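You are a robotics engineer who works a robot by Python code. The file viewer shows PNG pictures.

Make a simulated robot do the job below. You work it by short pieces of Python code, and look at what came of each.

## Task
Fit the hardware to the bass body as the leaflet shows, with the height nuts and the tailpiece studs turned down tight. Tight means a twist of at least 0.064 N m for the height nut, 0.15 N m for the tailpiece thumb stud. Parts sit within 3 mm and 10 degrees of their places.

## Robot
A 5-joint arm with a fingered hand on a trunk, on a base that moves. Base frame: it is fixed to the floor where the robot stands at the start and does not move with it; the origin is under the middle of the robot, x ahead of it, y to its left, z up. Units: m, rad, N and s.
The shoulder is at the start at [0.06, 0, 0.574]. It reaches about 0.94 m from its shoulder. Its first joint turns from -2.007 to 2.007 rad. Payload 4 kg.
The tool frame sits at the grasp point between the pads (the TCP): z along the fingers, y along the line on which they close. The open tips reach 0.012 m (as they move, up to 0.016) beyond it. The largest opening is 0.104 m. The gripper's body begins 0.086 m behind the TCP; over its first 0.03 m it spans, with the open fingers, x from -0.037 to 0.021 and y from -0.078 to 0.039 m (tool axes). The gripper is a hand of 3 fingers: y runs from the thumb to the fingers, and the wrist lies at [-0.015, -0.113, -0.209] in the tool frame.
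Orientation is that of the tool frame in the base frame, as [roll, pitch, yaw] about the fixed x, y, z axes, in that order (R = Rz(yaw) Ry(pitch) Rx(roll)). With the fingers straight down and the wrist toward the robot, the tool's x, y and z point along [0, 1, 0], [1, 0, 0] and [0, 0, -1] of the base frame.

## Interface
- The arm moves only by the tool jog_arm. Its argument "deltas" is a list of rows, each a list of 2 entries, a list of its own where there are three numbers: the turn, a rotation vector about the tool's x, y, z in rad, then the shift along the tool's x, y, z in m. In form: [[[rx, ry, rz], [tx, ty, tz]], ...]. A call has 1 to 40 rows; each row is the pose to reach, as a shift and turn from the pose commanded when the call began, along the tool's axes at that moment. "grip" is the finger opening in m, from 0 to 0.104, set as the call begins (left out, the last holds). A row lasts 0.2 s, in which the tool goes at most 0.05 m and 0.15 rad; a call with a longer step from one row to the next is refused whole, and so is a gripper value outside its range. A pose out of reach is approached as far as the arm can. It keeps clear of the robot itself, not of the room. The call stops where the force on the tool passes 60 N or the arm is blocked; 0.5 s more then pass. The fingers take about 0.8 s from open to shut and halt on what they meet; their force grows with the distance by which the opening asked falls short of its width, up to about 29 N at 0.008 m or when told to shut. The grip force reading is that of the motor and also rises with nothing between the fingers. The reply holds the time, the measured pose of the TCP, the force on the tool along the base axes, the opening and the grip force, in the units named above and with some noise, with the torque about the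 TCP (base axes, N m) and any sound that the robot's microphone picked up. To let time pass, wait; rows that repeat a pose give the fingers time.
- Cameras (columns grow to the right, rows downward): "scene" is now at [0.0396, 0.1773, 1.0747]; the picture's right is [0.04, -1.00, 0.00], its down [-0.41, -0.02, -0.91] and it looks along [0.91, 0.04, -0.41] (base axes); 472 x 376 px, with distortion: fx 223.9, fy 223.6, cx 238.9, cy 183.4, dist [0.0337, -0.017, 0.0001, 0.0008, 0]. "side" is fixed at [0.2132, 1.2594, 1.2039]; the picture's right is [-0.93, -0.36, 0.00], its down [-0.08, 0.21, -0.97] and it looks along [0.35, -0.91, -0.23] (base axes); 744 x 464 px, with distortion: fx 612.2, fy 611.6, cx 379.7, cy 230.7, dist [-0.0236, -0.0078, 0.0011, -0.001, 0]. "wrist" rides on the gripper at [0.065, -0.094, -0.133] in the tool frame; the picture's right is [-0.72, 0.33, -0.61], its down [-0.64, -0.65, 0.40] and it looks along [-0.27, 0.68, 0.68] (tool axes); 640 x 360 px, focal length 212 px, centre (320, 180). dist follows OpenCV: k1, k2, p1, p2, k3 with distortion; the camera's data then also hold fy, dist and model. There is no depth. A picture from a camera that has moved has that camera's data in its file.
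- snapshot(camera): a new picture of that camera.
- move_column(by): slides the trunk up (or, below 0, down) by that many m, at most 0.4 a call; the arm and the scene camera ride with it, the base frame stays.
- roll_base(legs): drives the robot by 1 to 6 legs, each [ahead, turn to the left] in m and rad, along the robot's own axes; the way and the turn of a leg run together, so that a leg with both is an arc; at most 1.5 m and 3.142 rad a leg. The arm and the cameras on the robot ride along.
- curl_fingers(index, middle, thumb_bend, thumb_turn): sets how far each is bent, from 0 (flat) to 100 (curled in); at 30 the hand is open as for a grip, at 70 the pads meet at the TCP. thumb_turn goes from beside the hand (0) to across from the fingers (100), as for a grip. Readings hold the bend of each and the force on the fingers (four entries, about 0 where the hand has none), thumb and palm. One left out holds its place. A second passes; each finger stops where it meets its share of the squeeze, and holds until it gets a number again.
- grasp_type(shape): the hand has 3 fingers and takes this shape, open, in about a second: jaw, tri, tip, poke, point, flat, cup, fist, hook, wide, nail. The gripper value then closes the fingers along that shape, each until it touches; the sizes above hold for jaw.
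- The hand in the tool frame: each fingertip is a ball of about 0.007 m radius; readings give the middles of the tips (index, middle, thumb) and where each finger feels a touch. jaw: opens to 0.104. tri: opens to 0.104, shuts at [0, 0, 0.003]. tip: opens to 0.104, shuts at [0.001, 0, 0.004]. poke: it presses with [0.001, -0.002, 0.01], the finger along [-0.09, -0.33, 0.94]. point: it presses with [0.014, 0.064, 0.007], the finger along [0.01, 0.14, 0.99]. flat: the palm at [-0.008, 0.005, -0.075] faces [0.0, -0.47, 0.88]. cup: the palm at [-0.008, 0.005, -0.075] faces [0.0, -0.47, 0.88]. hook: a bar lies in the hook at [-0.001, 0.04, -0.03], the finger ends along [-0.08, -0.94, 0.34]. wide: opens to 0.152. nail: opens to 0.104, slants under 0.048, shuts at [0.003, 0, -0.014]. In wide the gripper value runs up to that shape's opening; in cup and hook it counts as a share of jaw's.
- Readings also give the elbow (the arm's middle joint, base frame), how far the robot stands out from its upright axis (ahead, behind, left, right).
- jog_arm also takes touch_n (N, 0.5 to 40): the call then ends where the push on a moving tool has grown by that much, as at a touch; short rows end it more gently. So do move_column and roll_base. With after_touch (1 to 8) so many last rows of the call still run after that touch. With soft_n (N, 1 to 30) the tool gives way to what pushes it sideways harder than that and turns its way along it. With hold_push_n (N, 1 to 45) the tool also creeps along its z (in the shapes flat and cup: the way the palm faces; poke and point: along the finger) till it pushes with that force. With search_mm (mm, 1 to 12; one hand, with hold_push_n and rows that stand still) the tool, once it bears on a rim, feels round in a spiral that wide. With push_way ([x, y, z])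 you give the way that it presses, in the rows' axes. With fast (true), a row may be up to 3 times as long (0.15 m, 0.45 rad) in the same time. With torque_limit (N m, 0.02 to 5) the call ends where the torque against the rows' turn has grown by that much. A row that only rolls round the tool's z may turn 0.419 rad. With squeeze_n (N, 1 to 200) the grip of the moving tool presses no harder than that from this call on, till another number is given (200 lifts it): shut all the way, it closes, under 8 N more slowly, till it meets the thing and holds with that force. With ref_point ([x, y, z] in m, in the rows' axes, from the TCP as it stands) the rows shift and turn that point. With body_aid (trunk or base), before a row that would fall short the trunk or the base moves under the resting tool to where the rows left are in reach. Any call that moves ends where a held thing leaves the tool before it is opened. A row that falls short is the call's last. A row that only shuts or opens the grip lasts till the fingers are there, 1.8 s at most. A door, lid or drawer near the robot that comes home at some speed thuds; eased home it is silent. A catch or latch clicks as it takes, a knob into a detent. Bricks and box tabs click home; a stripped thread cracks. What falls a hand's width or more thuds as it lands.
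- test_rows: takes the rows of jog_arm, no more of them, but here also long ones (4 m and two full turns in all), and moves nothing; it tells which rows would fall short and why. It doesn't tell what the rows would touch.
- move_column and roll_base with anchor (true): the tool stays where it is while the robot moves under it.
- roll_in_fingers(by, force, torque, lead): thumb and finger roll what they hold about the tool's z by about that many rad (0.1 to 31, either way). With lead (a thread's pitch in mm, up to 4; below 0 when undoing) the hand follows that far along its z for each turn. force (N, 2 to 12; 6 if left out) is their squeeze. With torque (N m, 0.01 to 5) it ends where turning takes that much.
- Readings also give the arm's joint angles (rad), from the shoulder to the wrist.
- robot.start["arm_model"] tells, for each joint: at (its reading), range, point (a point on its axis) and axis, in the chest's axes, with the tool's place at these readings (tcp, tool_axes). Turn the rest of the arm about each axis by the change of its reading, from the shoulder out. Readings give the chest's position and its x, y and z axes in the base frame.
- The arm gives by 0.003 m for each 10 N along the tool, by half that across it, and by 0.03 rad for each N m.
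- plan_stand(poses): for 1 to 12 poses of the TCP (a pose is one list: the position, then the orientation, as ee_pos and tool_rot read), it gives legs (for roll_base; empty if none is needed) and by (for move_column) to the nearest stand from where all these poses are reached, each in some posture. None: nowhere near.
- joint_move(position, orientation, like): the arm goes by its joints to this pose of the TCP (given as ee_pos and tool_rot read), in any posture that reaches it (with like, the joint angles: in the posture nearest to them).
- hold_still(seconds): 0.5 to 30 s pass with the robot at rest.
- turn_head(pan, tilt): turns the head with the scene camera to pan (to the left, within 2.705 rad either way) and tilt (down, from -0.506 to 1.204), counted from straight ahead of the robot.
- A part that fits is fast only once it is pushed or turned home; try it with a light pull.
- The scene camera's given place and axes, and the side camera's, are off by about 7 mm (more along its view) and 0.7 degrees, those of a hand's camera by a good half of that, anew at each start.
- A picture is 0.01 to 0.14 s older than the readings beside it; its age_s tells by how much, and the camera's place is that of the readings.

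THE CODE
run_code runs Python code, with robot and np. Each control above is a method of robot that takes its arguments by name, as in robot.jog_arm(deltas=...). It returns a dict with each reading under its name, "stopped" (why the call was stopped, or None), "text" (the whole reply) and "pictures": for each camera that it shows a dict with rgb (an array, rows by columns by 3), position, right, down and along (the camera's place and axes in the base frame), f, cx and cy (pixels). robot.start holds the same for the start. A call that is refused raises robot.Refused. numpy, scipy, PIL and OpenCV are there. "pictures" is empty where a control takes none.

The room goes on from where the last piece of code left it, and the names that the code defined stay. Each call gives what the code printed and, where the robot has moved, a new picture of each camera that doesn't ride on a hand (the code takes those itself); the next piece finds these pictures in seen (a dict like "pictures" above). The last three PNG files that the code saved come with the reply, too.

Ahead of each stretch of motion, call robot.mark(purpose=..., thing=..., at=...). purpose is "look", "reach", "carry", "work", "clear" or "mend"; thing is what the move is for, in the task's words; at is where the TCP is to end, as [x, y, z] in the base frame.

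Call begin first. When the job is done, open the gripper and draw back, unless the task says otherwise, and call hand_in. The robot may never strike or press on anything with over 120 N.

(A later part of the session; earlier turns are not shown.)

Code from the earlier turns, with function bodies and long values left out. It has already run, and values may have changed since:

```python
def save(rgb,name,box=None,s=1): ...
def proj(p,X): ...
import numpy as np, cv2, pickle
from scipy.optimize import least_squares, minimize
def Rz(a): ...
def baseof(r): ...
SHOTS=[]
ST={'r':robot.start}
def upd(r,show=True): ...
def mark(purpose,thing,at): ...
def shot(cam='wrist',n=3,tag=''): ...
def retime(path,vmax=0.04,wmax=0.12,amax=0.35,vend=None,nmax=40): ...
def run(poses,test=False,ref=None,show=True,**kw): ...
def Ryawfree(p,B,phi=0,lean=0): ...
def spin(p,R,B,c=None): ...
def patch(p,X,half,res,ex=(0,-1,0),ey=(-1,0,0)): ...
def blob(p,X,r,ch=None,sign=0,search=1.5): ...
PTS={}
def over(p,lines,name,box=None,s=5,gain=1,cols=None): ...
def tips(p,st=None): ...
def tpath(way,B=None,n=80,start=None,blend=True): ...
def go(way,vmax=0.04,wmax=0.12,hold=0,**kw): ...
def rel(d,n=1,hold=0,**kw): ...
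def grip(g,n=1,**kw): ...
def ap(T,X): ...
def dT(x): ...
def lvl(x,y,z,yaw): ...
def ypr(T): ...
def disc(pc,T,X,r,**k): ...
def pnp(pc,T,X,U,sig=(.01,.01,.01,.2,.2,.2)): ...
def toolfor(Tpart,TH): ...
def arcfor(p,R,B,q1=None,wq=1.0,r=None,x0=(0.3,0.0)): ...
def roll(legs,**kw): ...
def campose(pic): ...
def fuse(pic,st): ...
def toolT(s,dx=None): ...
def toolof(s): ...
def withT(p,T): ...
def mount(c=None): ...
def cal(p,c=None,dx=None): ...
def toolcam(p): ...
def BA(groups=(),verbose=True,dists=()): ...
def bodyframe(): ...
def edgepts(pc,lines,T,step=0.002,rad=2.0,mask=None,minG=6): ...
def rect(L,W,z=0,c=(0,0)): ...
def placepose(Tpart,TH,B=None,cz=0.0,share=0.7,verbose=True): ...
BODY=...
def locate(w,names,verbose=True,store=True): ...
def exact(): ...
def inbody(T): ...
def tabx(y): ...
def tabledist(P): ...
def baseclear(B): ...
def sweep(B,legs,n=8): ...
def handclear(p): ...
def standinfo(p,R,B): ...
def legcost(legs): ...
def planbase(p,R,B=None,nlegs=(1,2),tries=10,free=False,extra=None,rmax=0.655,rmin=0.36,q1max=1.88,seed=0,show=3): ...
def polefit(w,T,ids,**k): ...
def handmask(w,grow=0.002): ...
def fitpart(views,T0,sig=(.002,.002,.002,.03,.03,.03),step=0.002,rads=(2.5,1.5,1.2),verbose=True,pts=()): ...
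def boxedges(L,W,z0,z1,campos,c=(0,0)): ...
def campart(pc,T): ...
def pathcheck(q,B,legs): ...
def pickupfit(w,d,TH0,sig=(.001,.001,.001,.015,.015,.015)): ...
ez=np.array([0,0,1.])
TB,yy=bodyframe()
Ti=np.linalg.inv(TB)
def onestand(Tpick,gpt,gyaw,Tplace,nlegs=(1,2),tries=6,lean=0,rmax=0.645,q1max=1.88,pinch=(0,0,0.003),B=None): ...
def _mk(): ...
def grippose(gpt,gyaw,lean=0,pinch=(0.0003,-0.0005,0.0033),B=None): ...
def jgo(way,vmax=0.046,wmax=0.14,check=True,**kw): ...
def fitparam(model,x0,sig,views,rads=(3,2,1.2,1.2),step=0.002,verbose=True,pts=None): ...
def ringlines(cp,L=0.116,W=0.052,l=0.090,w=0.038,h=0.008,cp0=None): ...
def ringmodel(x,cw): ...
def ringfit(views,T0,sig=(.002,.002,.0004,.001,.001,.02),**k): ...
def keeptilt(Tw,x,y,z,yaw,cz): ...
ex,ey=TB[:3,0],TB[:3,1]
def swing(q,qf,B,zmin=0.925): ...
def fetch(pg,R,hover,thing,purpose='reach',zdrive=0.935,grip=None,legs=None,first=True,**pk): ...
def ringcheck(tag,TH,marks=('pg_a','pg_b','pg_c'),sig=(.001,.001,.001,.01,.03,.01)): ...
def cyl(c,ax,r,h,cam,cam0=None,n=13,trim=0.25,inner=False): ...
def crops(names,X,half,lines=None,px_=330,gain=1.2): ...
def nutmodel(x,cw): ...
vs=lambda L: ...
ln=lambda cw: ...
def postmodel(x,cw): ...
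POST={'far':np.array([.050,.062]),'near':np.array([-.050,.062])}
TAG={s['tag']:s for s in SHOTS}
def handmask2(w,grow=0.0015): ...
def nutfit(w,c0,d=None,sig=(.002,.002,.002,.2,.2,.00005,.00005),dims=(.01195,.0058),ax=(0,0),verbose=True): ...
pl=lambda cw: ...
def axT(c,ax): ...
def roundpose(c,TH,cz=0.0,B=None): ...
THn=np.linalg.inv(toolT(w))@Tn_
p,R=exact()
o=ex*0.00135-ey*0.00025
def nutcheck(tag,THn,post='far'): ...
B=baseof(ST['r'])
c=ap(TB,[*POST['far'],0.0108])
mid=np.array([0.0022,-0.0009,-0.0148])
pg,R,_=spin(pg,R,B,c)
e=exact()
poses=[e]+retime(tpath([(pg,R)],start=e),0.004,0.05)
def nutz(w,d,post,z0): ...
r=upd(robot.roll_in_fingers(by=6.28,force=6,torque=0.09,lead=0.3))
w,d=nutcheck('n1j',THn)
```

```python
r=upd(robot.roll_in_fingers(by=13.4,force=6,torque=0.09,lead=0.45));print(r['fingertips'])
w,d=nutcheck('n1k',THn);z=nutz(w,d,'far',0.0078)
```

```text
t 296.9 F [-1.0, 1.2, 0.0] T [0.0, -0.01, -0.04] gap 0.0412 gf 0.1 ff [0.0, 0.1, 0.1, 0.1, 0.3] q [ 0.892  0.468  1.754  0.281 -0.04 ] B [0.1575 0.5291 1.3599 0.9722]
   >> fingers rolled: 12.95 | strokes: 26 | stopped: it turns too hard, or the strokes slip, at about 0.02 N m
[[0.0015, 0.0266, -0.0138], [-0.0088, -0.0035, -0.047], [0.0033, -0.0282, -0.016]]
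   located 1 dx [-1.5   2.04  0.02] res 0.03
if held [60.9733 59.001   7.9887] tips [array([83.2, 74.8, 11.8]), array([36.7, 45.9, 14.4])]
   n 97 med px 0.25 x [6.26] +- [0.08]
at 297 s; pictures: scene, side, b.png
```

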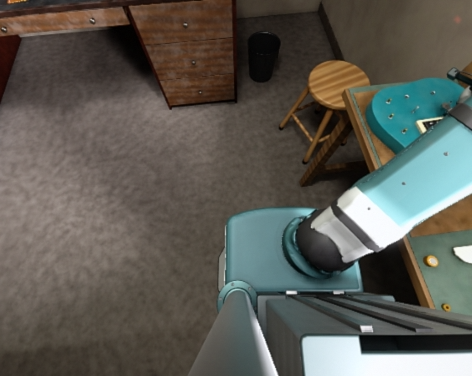

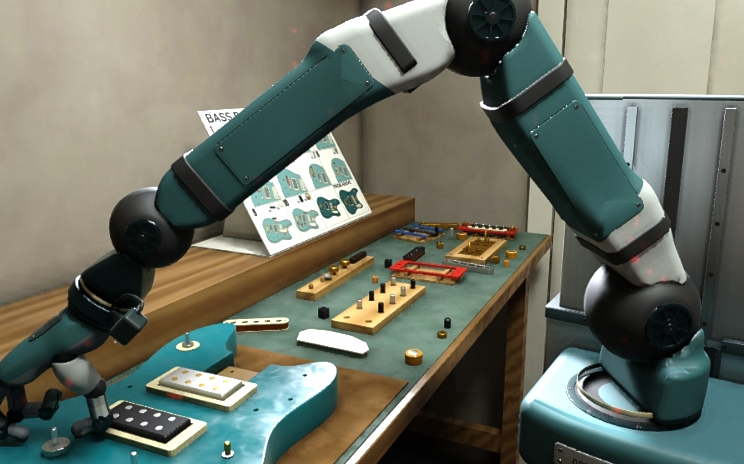

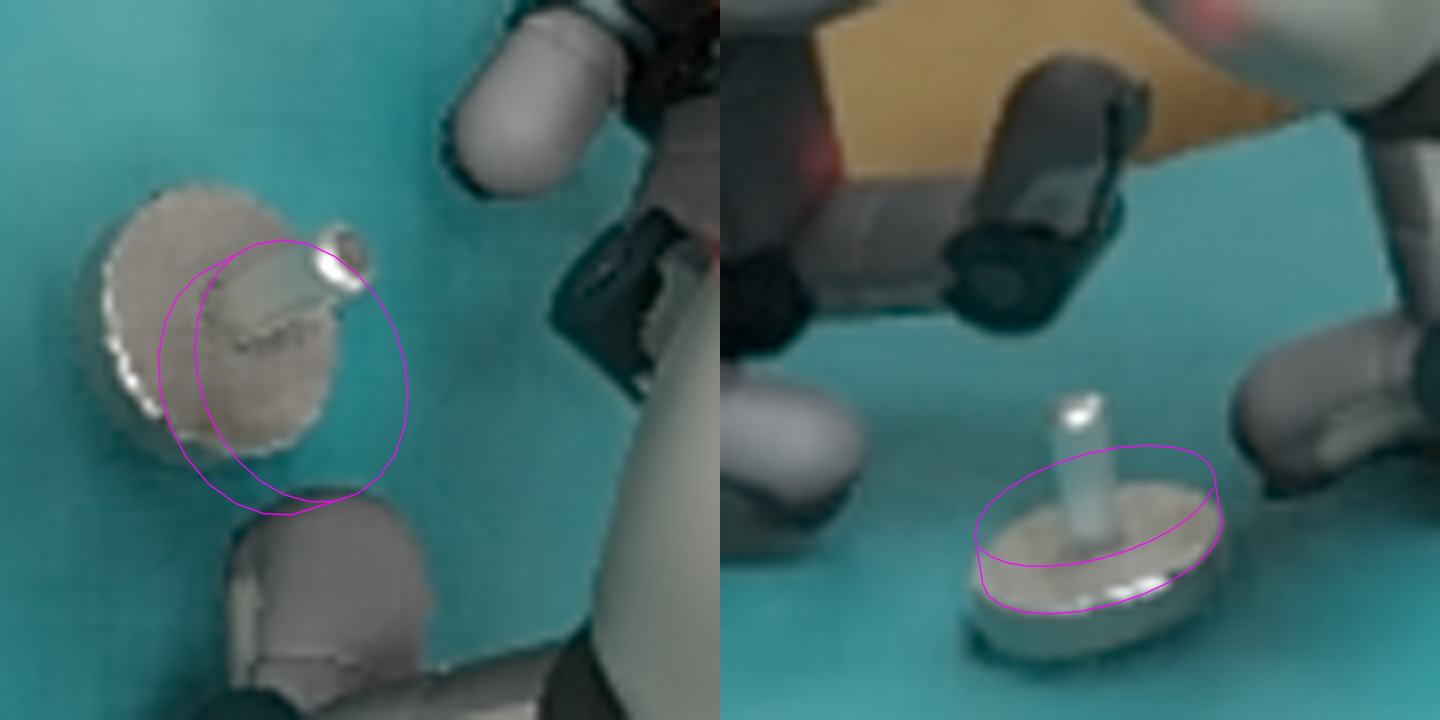

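```python
import inspect
w=shot('wrist',4,'re1');d=shot('side',6,'side_re1');sc=shot('scene',6,'scene_re1')
print(type(w),w.keys())
save(w['rgb'],'a.png',None,2)
save(d['rgb'],'b.png',(0,280,372,464),4)
save(sc['rgb'],'c.png',None,2.5)
print(sorted(PTS.keys()))
print([k for k in TAG])
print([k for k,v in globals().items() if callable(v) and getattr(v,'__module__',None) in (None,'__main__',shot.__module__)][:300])
```

```text
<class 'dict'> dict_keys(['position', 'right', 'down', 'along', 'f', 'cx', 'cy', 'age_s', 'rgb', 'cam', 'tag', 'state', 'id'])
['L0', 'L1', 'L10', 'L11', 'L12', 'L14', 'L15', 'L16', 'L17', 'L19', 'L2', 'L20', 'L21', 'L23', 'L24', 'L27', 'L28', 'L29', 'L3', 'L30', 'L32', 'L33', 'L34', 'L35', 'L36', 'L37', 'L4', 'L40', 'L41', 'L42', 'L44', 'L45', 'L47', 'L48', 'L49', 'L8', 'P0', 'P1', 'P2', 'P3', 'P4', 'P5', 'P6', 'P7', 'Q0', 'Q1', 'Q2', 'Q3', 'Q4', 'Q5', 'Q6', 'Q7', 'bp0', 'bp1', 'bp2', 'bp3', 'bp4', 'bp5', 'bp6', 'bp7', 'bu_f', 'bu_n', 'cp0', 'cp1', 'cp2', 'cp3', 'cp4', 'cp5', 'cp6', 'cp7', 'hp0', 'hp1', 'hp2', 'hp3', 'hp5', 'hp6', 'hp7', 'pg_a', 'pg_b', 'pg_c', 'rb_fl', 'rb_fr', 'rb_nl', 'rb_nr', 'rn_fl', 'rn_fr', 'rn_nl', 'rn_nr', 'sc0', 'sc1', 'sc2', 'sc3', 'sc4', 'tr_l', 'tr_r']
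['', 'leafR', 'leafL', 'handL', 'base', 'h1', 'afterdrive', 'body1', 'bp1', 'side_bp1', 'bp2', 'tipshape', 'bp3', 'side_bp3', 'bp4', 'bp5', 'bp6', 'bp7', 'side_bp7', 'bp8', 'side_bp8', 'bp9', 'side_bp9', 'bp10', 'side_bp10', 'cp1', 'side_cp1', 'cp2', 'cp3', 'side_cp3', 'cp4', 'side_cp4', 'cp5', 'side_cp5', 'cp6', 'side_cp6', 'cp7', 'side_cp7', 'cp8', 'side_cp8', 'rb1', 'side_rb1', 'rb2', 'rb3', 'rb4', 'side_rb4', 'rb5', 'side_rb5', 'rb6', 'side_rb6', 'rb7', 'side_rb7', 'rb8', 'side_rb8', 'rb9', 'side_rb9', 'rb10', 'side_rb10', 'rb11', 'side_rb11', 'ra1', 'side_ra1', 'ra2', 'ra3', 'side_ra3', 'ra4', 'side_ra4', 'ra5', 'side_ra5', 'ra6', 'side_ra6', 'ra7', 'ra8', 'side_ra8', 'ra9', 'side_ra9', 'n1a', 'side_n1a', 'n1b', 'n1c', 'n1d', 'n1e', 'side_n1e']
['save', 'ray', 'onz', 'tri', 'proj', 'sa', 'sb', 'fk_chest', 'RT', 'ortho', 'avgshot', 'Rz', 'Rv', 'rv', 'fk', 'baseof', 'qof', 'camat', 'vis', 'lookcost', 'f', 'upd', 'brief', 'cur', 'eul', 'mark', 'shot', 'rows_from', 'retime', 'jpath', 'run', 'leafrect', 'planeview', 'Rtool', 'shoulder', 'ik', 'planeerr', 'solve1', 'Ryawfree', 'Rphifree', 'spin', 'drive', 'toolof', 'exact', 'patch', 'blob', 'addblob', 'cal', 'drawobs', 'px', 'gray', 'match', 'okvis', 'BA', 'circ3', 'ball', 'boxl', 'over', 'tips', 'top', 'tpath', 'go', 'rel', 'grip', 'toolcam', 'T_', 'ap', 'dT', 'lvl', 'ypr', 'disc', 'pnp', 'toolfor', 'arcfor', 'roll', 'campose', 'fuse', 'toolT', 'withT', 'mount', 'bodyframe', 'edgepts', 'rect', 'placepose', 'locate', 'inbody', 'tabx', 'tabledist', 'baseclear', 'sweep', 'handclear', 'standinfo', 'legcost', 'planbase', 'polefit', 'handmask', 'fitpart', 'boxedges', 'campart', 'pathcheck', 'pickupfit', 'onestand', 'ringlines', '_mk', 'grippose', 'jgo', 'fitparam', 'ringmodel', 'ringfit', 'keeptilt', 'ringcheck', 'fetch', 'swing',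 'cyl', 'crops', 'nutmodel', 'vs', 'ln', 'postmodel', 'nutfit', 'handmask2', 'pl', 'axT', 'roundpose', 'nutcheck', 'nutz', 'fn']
at 297 s; pictures: a.png, b.png, c.png
```

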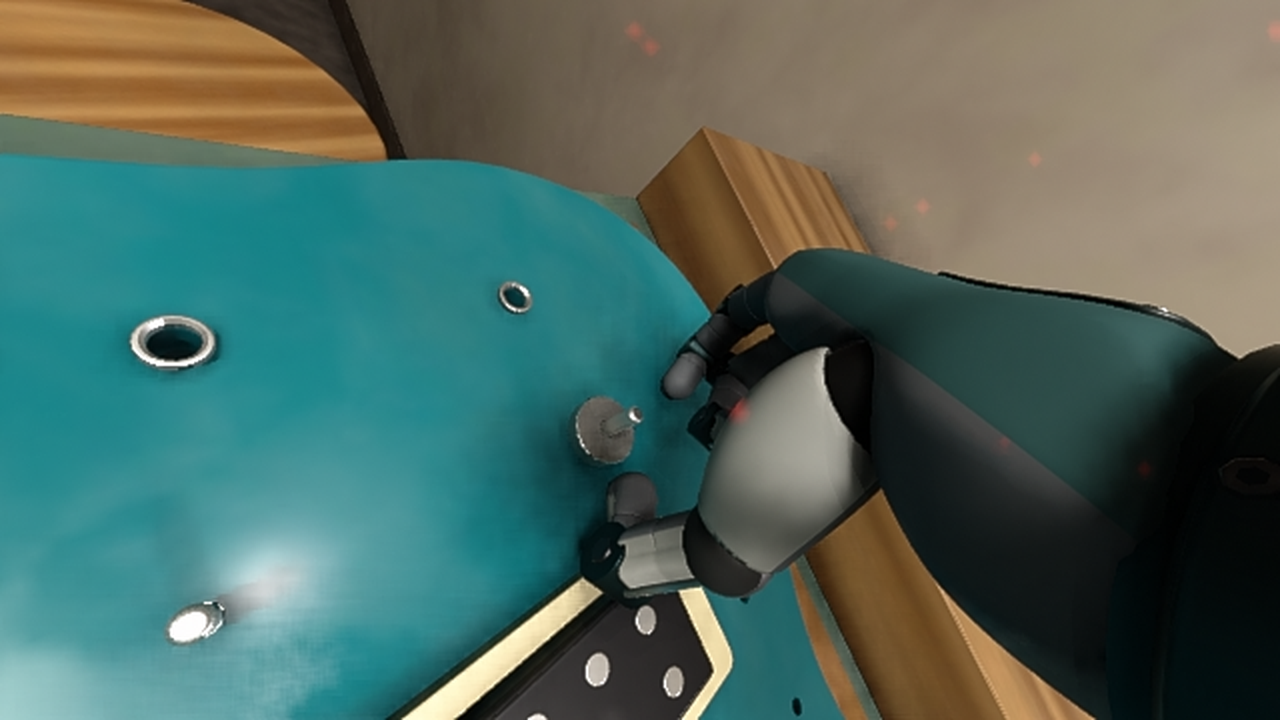

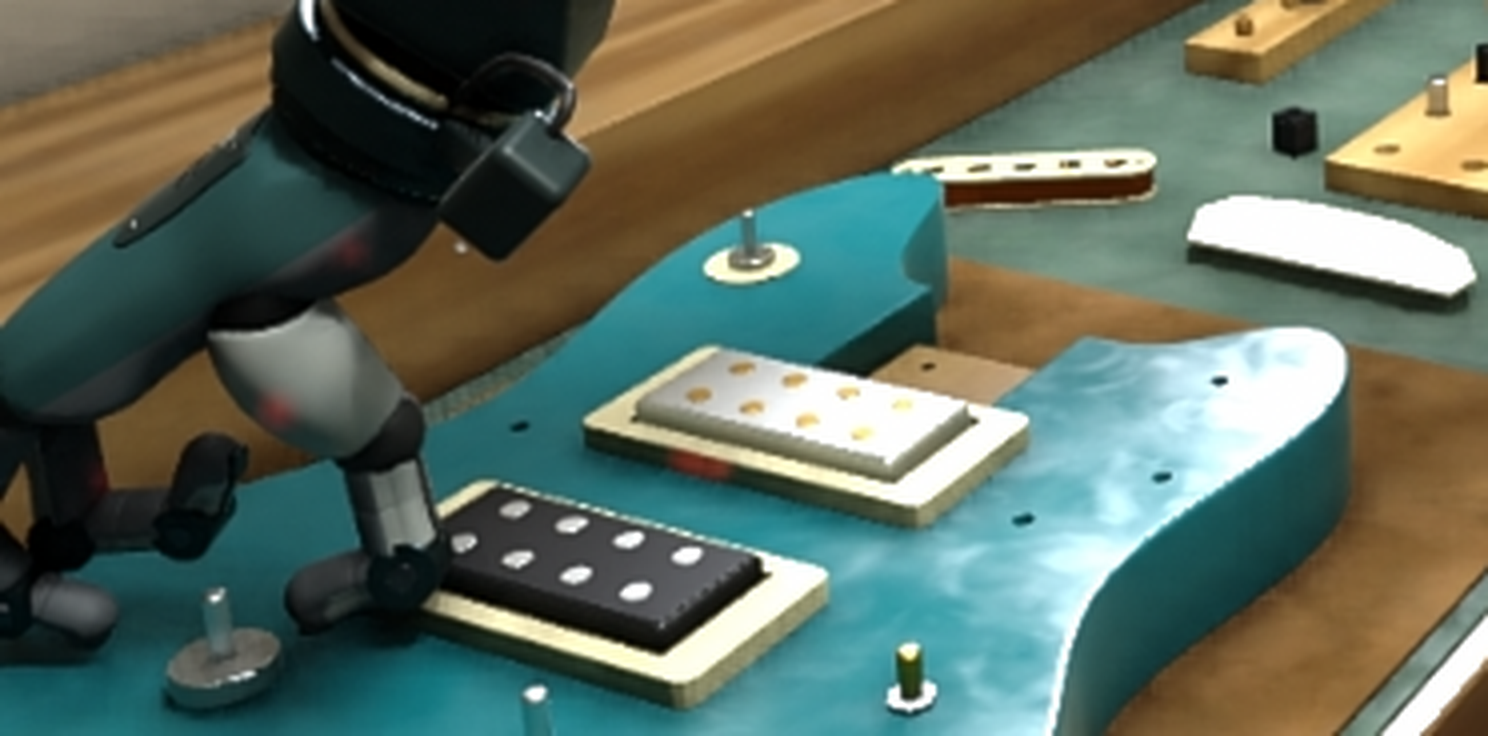

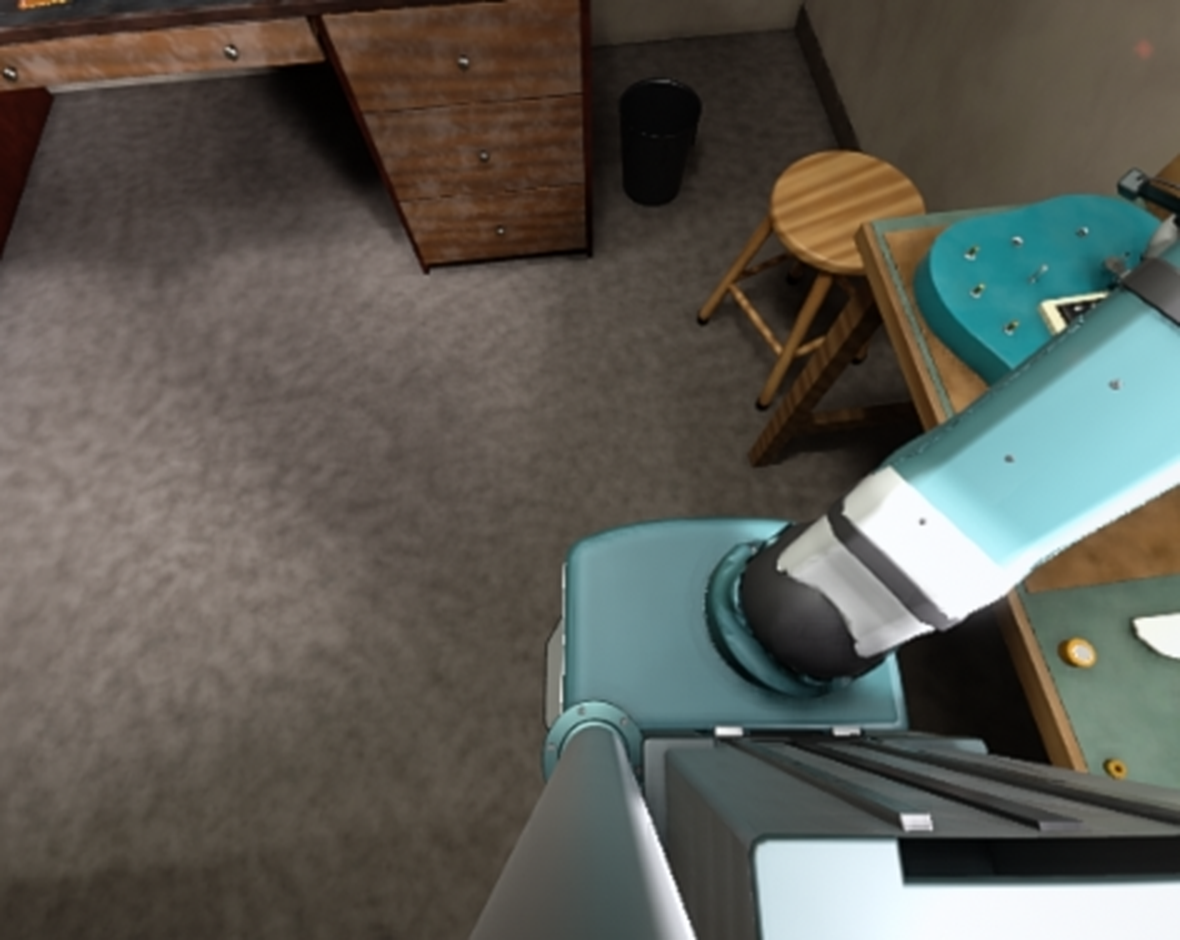

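```python
import dis
for k in sorted(PTS):
    if k[0] not in 'L':
        print(k,np.round(PTS[k],4),(ap(Ti,PTS[k])*1e3).round(1))
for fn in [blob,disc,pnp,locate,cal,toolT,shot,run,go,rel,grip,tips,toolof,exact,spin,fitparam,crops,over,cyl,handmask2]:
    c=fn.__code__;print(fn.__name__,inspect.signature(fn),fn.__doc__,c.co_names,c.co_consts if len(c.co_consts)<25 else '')
```

```text
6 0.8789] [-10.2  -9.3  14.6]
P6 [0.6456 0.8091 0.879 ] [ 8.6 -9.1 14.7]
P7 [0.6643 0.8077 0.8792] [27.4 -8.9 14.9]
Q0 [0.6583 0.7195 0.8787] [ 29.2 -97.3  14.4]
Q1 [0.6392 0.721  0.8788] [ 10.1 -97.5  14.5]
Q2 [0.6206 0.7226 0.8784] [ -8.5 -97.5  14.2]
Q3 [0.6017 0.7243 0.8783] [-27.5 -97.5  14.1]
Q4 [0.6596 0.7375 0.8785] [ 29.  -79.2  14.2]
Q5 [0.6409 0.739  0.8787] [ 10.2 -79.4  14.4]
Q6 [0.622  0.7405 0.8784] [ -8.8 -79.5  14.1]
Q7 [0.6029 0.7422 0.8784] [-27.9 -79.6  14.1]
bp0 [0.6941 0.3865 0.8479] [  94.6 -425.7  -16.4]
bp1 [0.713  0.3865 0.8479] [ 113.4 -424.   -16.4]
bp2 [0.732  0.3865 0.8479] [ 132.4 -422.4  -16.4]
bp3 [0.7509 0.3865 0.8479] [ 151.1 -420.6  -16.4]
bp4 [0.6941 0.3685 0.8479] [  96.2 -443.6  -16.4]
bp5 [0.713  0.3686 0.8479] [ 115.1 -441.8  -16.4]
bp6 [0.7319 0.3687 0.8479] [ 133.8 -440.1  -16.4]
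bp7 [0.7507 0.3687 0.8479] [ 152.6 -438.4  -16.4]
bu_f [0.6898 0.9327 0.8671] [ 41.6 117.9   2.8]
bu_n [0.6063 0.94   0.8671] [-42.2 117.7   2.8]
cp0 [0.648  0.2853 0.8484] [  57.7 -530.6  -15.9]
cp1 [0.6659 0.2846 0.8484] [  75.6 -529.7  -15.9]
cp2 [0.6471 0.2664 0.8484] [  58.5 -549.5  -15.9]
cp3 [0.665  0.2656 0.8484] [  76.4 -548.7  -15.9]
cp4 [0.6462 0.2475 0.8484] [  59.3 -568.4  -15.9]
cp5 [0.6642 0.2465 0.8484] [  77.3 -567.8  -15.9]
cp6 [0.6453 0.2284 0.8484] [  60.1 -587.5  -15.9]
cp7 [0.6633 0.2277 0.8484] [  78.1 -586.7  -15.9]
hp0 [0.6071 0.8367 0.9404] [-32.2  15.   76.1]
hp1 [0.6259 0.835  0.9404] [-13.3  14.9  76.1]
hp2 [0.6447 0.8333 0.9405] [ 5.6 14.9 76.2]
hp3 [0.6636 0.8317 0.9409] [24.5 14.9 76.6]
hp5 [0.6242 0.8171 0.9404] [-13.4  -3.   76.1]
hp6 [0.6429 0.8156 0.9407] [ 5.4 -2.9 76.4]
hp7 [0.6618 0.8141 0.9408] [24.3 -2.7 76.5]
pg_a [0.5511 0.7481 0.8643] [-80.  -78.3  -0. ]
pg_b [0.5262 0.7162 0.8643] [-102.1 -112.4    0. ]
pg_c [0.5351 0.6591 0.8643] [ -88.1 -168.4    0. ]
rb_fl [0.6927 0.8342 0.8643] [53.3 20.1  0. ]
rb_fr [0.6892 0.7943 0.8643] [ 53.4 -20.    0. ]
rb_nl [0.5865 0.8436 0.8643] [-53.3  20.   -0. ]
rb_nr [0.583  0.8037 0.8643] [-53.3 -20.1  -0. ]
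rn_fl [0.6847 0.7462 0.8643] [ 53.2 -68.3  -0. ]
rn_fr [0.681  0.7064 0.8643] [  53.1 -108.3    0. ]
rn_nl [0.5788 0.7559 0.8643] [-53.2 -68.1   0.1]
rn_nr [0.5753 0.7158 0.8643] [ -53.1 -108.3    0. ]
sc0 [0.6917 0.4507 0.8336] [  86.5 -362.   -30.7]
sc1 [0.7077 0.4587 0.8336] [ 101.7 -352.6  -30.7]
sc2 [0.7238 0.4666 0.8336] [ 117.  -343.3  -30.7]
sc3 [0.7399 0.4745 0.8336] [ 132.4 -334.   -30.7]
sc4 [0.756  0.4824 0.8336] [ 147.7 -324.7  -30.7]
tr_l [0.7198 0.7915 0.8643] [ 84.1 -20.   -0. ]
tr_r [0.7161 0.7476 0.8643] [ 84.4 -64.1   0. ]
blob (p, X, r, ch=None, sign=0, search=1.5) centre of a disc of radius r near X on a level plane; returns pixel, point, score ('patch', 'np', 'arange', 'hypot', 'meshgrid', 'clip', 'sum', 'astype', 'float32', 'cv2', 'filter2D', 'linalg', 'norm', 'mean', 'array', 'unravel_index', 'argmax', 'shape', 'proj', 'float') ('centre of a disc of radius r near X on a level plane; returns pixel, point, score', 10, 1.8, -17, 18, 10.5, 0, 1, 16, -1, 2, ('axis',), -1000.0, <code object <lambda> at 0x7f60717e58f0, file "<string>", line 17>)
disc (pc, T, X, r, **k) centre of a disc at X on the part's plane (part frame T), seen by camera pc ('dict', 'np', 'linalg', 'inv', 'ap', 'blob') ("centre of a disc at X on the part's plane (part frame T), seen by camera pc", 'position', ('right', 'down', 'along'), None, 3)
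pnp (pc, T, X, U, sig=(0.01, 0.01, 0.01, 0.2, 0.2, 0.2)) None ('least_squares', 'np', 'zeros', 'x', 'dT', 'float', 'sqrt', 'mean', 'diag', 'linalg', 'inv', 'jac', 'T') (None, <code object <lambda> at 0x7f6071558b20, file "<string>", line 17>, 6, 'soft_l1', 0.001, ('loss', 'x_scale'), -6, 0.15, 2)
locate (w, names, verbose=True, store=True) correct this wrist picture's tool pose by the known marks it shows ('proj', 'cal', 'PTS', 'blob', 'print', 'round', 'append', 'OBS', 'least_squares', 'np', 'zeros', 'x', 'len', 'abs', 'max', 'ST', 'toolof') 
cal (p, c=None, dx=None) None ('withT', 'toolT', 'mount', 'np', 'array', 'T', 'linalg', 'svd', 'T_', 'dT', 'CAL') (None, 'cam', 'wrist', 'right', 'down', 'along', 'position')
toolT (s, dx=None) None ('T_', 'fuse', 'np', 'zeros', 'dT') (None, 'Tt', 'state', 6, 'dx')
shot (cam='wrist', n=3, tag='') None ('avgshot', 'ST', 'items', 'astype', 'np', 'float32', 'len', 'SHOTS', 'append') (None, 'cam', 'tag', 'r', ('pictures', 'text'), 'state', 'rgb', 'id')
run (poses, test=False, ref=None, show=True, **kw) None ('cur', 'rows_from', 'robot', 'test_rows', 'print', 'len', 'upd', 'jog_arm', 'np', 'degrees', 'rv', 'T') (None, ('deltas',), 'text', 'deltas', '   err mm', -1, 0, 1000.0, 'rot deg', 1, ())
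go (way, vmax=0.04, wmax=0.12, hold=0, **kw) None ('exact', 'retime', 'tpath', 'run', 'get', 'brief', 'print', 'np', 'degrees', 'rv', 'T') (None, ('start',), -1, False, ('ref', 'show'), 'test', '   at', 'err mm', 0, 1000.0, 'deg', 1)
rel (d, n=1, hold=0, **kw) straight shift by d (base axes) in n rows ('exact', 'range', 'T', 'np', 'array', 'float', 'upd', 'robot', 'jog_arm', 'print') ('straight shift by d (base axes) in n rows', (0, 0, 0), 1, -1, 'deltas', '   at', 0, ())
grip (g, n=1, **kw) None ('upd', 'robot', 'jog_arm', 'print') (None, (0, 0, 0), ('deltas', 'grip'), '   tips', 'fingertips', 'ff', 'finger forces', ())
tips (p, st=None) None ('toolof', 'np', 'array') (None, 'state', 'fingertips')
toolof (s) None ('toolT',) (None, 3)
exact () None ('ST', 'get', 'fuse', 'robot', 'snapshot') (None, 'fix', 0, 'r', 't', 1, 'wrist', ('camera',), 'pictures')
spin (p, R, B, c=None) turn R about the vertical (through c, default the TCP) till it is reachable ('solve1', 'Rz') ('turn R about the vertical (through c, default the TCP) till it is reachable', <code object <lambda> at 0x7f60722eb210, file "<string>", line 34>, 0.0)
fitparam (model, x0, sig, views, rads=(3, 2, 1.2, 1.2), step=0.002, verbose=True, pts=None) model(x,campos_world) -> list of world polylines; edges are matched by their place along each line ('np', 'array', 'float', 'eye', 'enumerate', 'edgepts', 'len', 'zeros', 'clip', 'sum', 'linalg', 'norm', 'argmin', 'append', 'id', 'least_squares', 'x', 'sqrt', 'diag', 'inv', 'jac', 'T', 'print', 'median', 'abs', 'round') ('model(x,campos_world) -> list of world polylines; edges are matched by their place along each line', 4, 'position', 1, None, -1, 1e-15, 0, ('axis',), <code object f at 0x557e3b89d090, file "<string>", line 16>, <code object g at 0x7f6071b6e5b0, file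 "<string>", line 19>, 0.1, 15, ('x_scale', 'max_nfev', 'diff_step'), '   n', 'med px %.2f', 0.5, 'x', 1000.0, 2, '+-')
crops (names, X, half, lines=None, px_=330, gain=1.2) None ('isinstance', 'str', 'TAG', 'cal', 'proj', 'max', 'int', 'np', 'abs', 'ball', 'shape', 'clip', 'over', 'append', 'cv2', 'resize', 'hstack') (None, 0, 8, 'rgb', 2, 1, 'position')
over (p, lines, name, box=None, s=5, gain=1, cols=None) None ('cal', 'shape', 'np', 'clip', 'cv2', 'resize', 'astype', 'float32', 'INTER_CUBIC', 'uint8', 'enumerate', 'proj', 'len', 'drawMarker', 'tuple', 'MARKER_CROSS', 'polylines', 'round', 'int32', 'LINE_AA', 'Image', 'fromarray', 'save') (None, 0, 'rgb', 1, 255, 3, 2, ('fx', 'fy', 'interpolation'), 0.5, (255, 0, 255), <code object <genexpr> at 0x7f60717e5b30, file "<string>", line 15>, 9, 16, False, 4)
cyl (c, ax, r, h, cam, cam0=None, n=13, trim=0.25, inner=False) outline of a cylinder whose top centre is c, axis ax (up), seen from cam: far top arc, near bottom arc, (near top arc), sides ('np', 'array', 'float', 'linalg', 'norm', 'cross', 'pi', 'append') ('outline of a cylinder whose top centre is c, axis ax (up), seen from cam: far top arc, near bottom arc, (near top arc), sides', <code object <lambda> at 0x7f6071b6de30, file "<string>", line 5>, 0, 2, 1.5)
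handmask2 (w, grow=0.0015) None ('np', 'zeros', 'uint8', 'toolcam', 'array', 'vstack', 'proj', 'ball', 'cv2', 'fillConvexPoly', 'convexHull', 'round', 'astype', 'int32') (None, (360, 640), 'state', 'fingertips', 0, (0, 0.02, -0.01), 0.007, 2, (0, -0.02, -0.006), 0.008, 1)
at 297 s; pictures: none, as the robot has not moved
```

```python
TB0=TB.copy();PTS0={k:np.array(v) for k,v in PTS.items()}
BM={k:ap(Ti,PTS[k]) for k in PTS if k[:2] in('rb','rn','tr','pg','bu') or (k[0] in 'PQ' and len(k)==2)}
print(TB0, ap(Ti,TB[:3,3]), BODY, POST)
def bodyT(x,T=None):
    T=TB0 if T is None else T
    M=T.copy();M[:3,:3]=Rz(x[2])@T[:3,:3];M[:2,3]+=x[:2];return M
RAD={'tr':.002,'pg':.002,'bu':.004,'P':.0035,'Q':.003}
def rad(k): return RAD.get(k[:2],RAD.get(k[0]))
# manual seeds from the side picture (4x crop from (0,280))
seed={'pg_a':(1022,519),'pg_b':(1161,477),'pg_c':(1219,380),'tr_r':(519,427)}
dc=cal(d)
def res(x): return np.concatenate([proj(dc,ap(bodyT(x),BM[k]))[0]-(np.array([(u+.5)/4-.5,280+(v+.5)/4-.5])) for k,(u,v) in seed.items()])
s=least_squares(res,[0,0,0],x_scale=[.001,.001,.01]);print(s.x*[1e3,1e3,57.3],s.fun.round(2))
Tn=bodyT(s.x)
L=[ap(Tn,BM[k])[None] for k in BM if k[0]!='r']
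a=over(d,L,None,(0,320,372,464),4,1.2);save(a,'b.png')
a=over(w,L,None,(0,0,640,360),2,1.2);save(a,'a.png')
```

```text
[[ 0.996   0.0892  0.      0.6378]
 [-0.0892  0.996   0.      0.819 ]
 [ 0.      0.      1.      0.8643]
 [ 0.      0.      0.      1.    ]] [0. 0. 0.] {'rb_nl': (-53, 20), 'rb_nr': (-53, -20), 'rb_fl': (53, 20), 'rb_fr': (53, -20), 'rn_nl': (-53, -68), 'rn_nr': (-53, -108), 'rn_fl': (53, -68), 'rn_fr': (53, -108), 'tr_l': (84, -20), 'tr_r': (84, -64), 'pg_a': (-80, -78), 'pg_b': (-102, -112), 'pg_c': (-88, -168)} {'far': array([0.05 , 0.062]), 'near': array([-0.05 ,  0.062])}
[-6.8911  5.5087  2.3358] [ 0.15 -0.01 -0.1  -0.14  0.11  0.25 -0.16 -0.14]
at 297 s; pictures: b.png, a.png
```

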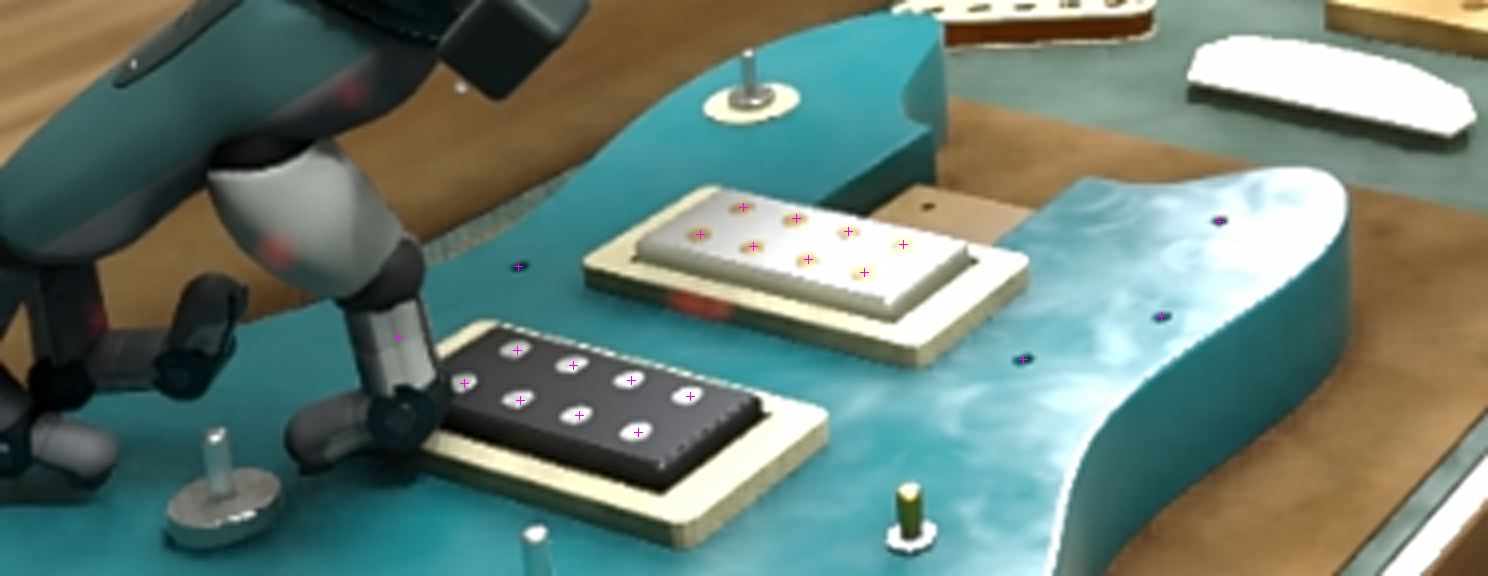

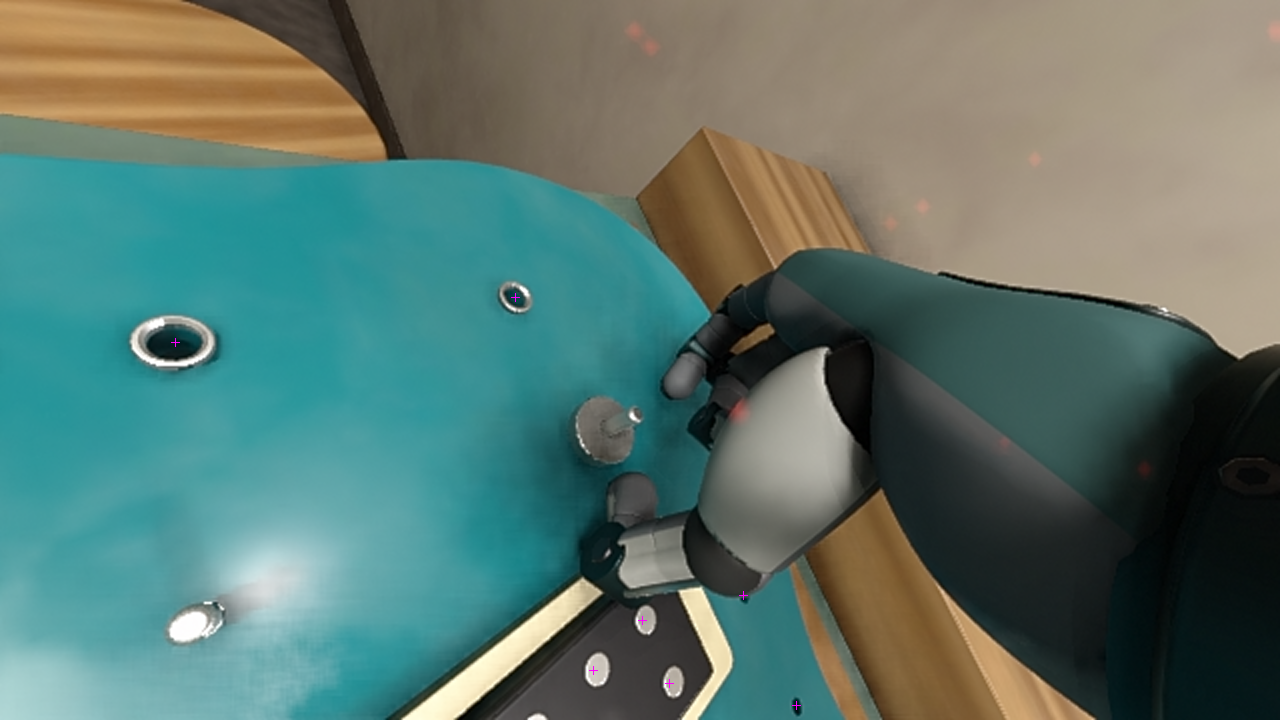

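```python
def setbody(T):
    global TB,Ti,ex,ey,ez
    TB=T.copy();Ti=np.linalg.inv(TB);ex,ey,ez=TB[:3,0].copy(),TB[:3,1].copy(),TB[:3,2].copy()
    for k in BM: PTS[k]=ap(TB,BM[k])
def bodyfit(d,names,T0=None,search=1.2,verbose=True):
    T0=TB if T0 is None else T0;dc=cal(d);U={}
    for k in names:
        u,X,sc_=blob(d,ap(T0,BM[k]),rad(k),search=search);U[k]=(np.array(u),sc_)
    f_=lambda x:np.concatenate([proj(dc,ap(bodyT(x,T0),BM[k]))[0]-U[k][0] for k in U])
    s=least_squares(f_,[0,0,0],x_scale=[.001,.001,.01],loss='soft_l1',f_scale=.2)
    if verbose: print('body moved',(s.x*[1e3,1e3,57.3]).round(2),'res',dict(zip(U,np.linalg.norm(s.fun.reshape(-1,2),axis=1).round(2))))
    return bodyT(s.x,T0)
SN=['tr_r','pg_a','pg_b','pg_c','P0','P1','P2','P4','P5','P6','P7','Q0','Q1','Q3','Q4','Q5','Q6']
Told=bodyfit(TAG['side_n1a'],SN,TB0)
Tn=bodyfit(d,SN,Tn)
Tn=bodyfit(d,SN,Tn)
print(Tn, ypr(Tn) if 'ypr' in globals() else '')
setbody(Tn)
locate(w,['bu_n','bu_f','tr_r'],store=False)
print('tips body',[(ap(Ti,x)*1e3).round(1) for x in tips(w)])
print('tool',(ap(Ti,toolT(w)[:3,3])*1e3).round(1),toolT(w)[:3,:3].round(3))
for t in ['n1c','n1d','n1e']:
    print(t,TAG[t]['state']['t'] if 't' in TAG[t]['state'] else '',toolT(TAG[t])[:3,3],[(ap(np.linalg.inv(TB0),x)*1e3).round(1) for x in tips(TAG[t])])
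print(toolT(w)[:3,3])
print(ST['r'].keys())
print(ST['r']['text'])
z=nutz(w,d,'far',0.006);print(z)
```

```text
body moved [-0.75  1.27 -0.87] res {'tr_r': np.float64(2.0), 'pg_a': np.float64(3.4), 'pg_b': np.float64(0.55), 'pg_c': np.float64(0.77), 'P0': np.float64(0.53), 'P1': np.float64(0.16), 'P2': np.float64(0.14), 'P4': np.float64(0.47), 'P5': np.float64(0.17), 'P6': np.float64(0.14), 'P7': np.float64(0.3), 'Q0': np.float64(1.05), 'Q1': np.float64(0.13), 'Q3': np.float64(0.39), 'Q4': np.float64(0.37), 'Q5': np.float64(0.17), 'Q6': np.float64(0.17)}
body moved [-0.81  0.49 -0.69] res {'tr_r': np.float64(2.34), 'pg_a': np.float64(0.95), 'pg_b': np.float64(2.01), 'pg_c': np.float64(0.85), 'P0': np.float64(0.42), 'P1': np.float64(0.3), 'P2': np.float64(0.3), 'P4': np.float64(0.46), 'P5': np.float64(0.39), 'P6': np.float64(0.19), 'P7': np.float64(0.25), 'Q0': np.float64(0.17), 'Q1': np.float64(0.56), 'Q3': np.float64(0.21), 'Q4': np.float64(0.95), 'Q5': np.float64(0.72), 'Q6': np.float64(0.78)}
body moved [-0.77 -0.3  -1.02] res {'tr_r': np.float64(0.79), 'pg_a': np.float64(0.49), 'pg_b': np.float64(0.1), 'pg_c': np.float64(1.05), 'P0': np.float64(0.49), 'P1': np.float64(0.19), 'P2': np.float64(0.25), 'P4': np.float64(0.52), 'P5': np.float64(0.29), 'P6': np.float64(0.45), 'P7': np.float64(0.97), 'Q0': np.float64(0.7), 'Q1': np.float64(0.78), 'Q3': np.float64(1.88), 'Q4': np.float64(1.45), 'Q5': np.float64(2.12), 'Q6': np.float64(2.72)}
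[[ 0.9969  0.0784  0.      0.6294]
 [-0.0784  0.9969  0.      0.8247]
 [ 0.      0.      1.      0.8643]
 [ 0.      0.      0.      1.    ]] [-4.4982  0.      0.    ]
     bu_n [-2.1 -1.2] 138
     bu_f [-2.   1.5] 103
   located 2 dx [-0.72  1.86 -1.5 ] res 3.2
tips body [array([92.4, 69.5, 13.3]), array([72.5, 45.2, 47. ]), array([45.5, 41.1, 15.9])]
tool [71.  53.3 -0.2] [[-0.479  0.878  0.005]
 [ 0.877  0.479 -0.025]
 [-0.025 -0.007 -1.   ]]
n1c 162.8 [0.7161 0.2737 0.8292] [array([ 147.8, -543.8,  -19.8]), array([ 119.3, -543. ,   10.9]), array([ 105.5, -523.9,  -20.7])]
n1d 164.2 [0.7154 0.2743 0.8291] [array([ 141.5, -539.2,  -22.4]), array([ 118.7, -541.2,   17.1]), array([ 110.6, -524.5,  -20.2])]
n1e 165.8 [0.7125 0.2759 0.8693] [array([ 138.4, -537.8,   17.7]), array([ 115.8, -541.5,   59.2]), array([ 106.9, -524.5,   19.9])]
[0.7043 0.8723 0.8641]
dict_keys(['stopped', 'text', 't', 'ee_pos', 'tool_rot', 'contact_force', 'torque', 'finger_gap', 'grip_force', 'shape', 'bend', 'finger forces', 'fingertips', 'joint angles', 'elbow', 'trunk travel left (down, up)', 'robot x, y, heading', 'stands out', 'chest position', 'chest axes', 'head pan, tilt', 'fingers rolled', 'strokes', 'pictures'])
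t: 296.9
ee_pos: [0.7027, 0.8717, 0.8623]
tool_rot: [-3.135, 0.024, 2.072]
contact_force: [-1.0, 1.2, 0.0]
torque: [0.0, -0.01, -0.04]
finger_gap: 0.0412
grip_force: 0.1
shape: nail
bend: [65.0, 93.0, 42.0, 100.0]
finger forces: [0.0, 0.1, 0.1, 0.1, 0.3, 0.0]
fingertips: [[0.0015, 0.0266, -0.0138], [-0.0088, -0.0035, -0.047], [0.0033, -0.0282, -0.016]]
joint angles: [0.892, 0.468, 0.0, 1.754, 0.0, 0.281, -0.04]
elbow: [0.3345, 0.6722, 1.2578]
trunk travel left (down, up): [-0.485, 0.505]
robot x, y, heading: [0.157, 0.5309, 1.361]
stands out: [0.501, 0.286, 0.326, 0.515]
chest position: [0.1575, 0.5291, 0.9722]
chest axes: [[0.2093, 0.9779, -0.0001], [-0.9779, 0.2093, 0.0001], [0.0001, 0.0, 1.0]]
head pan, tilt: [0.002, 1.203]
fingers rolled: 12.95
strokes: 26
stopped: it turns too hard, or the strokes slip, at about 0.02 N m
   n 142 med px 0.61 x [7.23] +- [0.09]
0.007228065695612314
at 297 s; pictures: b.png
```

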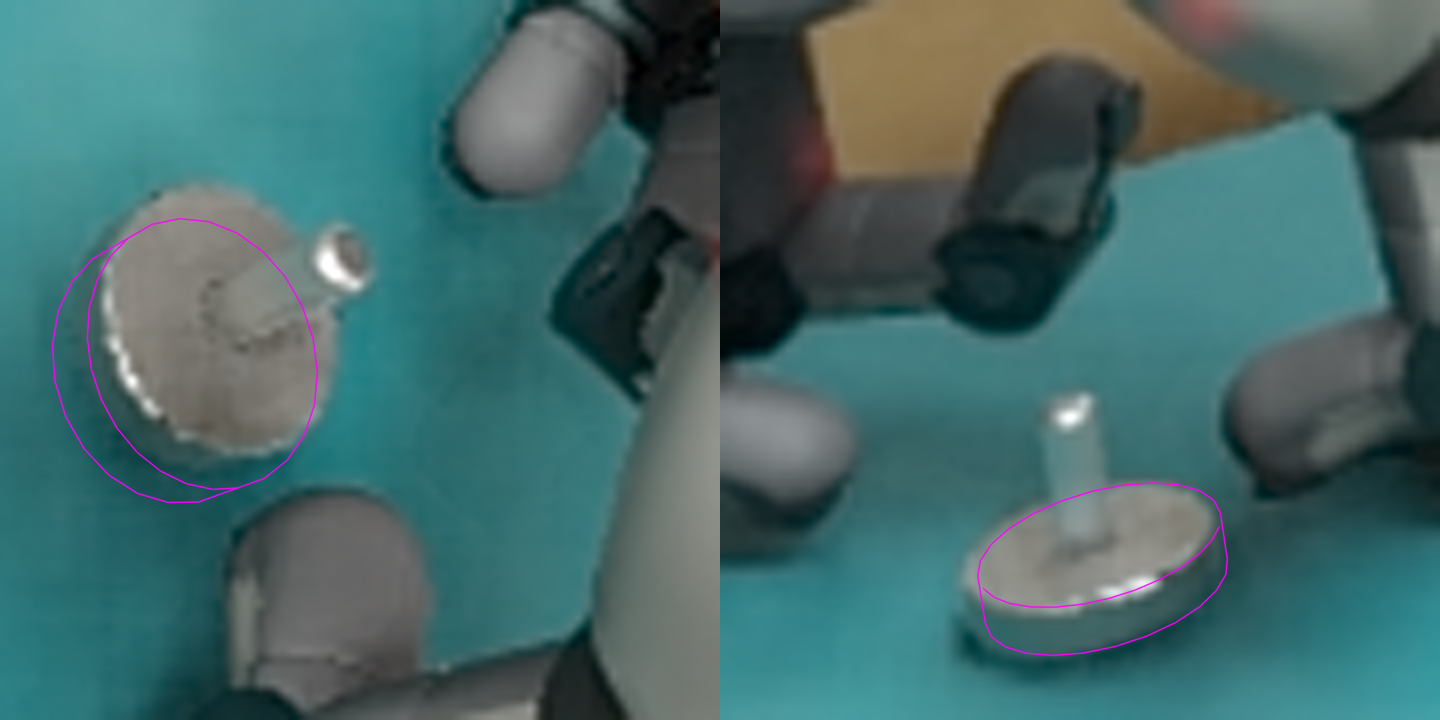

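```python
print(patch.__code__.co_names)
def bodyfit(d,names,T0=None,search=1.2,verbose=True):
    T0=TB if T0 is None else T0;dc=cal(d);U={}
    for k in names:
        u,X,sc_=blob(dc,ap(T0,BM[k]),rad(k),search=search);U[k]=(np.array(u),sc_)
    f_=lambda x:np.concatenate([proj(dc,ap(bodyT(x,T0),BM[k]))[0]-U[k][0] for k in U])
    s=least_squares(f_,[0,0,0],x_scale=[.001,.001,.01],loss='soft_l1',f_scale=.2)
    if verbose: print('body moved',(s.x*[1e3,1e3,57.3]).round(2),'res',{k:float(v) for k,v in zip(U,np.linalg.norm(s.fun.reshape(-1,2),axis=1).round(2))})
    return bodyT(s.x,T0)
Told=bodyfit(TAG['side_n1a'],SN,TB0)
Tn=bodyT(np.array([-.00689,.00551,np.radians(2.336)]))
Tn=bodyfit(d,SN,Tn)
Tn=bodyfit(d,SN,Tn)
print(Tn,ypr(Tn))
setbody(Tn);w.pop('dx',None)
locate(w,['bu_n','bu_f','tr_r'],store=False)
print('tips body',[(ap(Ti,x)*1e3).round(1) for x in tips(w)])
print('tool',(ap(Ti,toolT(w)[:3,3])*1e3).round(1))
z=nutz(w,d,'far',0.006);print(z)
print([ (s['id'],s['tag'],s['state']['t']) for s in SHOTS[-14:]])
```

```text
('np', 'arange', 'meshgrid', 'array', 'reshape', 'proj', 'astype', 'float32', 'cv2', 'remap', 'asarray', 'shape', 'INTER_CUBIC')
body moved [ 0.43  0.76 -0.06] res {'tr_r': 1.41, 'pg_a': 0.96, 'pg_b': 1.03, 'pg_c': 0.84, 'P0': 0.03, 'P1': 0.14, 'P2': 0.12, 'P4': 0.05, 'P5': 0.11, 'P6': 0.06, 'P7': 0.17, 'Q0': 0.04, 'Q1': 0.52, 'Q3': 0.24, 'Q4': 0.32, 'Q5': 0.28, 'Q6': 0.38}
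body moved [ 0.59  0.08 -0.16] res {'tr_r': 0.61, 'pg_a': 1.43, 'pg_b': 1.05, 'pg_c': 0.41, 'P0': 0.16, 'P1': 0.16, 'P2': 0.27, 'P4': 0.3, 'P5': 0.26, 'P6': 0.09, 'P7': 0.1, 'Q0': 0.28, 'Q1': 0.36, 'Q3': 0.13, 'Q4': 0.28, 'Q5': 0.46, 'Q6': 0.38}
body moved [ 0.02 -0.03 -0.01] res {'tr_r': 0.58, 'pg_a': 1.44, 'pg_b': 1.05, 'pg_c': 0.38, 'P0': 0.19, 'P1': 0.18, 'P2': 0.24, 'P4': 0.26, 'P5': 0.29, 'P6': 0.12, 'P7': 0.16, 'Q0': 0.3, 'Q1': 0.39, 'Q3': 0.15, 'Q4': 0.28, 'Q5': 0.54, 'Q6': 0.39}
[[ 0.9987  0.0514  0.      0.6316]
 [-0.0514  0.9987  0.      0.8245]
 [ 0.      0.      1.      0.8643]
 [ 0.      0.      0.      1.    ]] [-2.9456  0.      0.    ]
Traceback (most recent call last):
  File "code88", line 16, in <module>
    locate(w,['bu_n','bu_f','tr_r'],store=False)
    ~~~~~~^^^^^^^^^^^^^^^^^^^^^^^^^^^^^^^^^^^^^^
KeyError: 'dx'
at 297 s; pictures: none, as the robot has not moved
```

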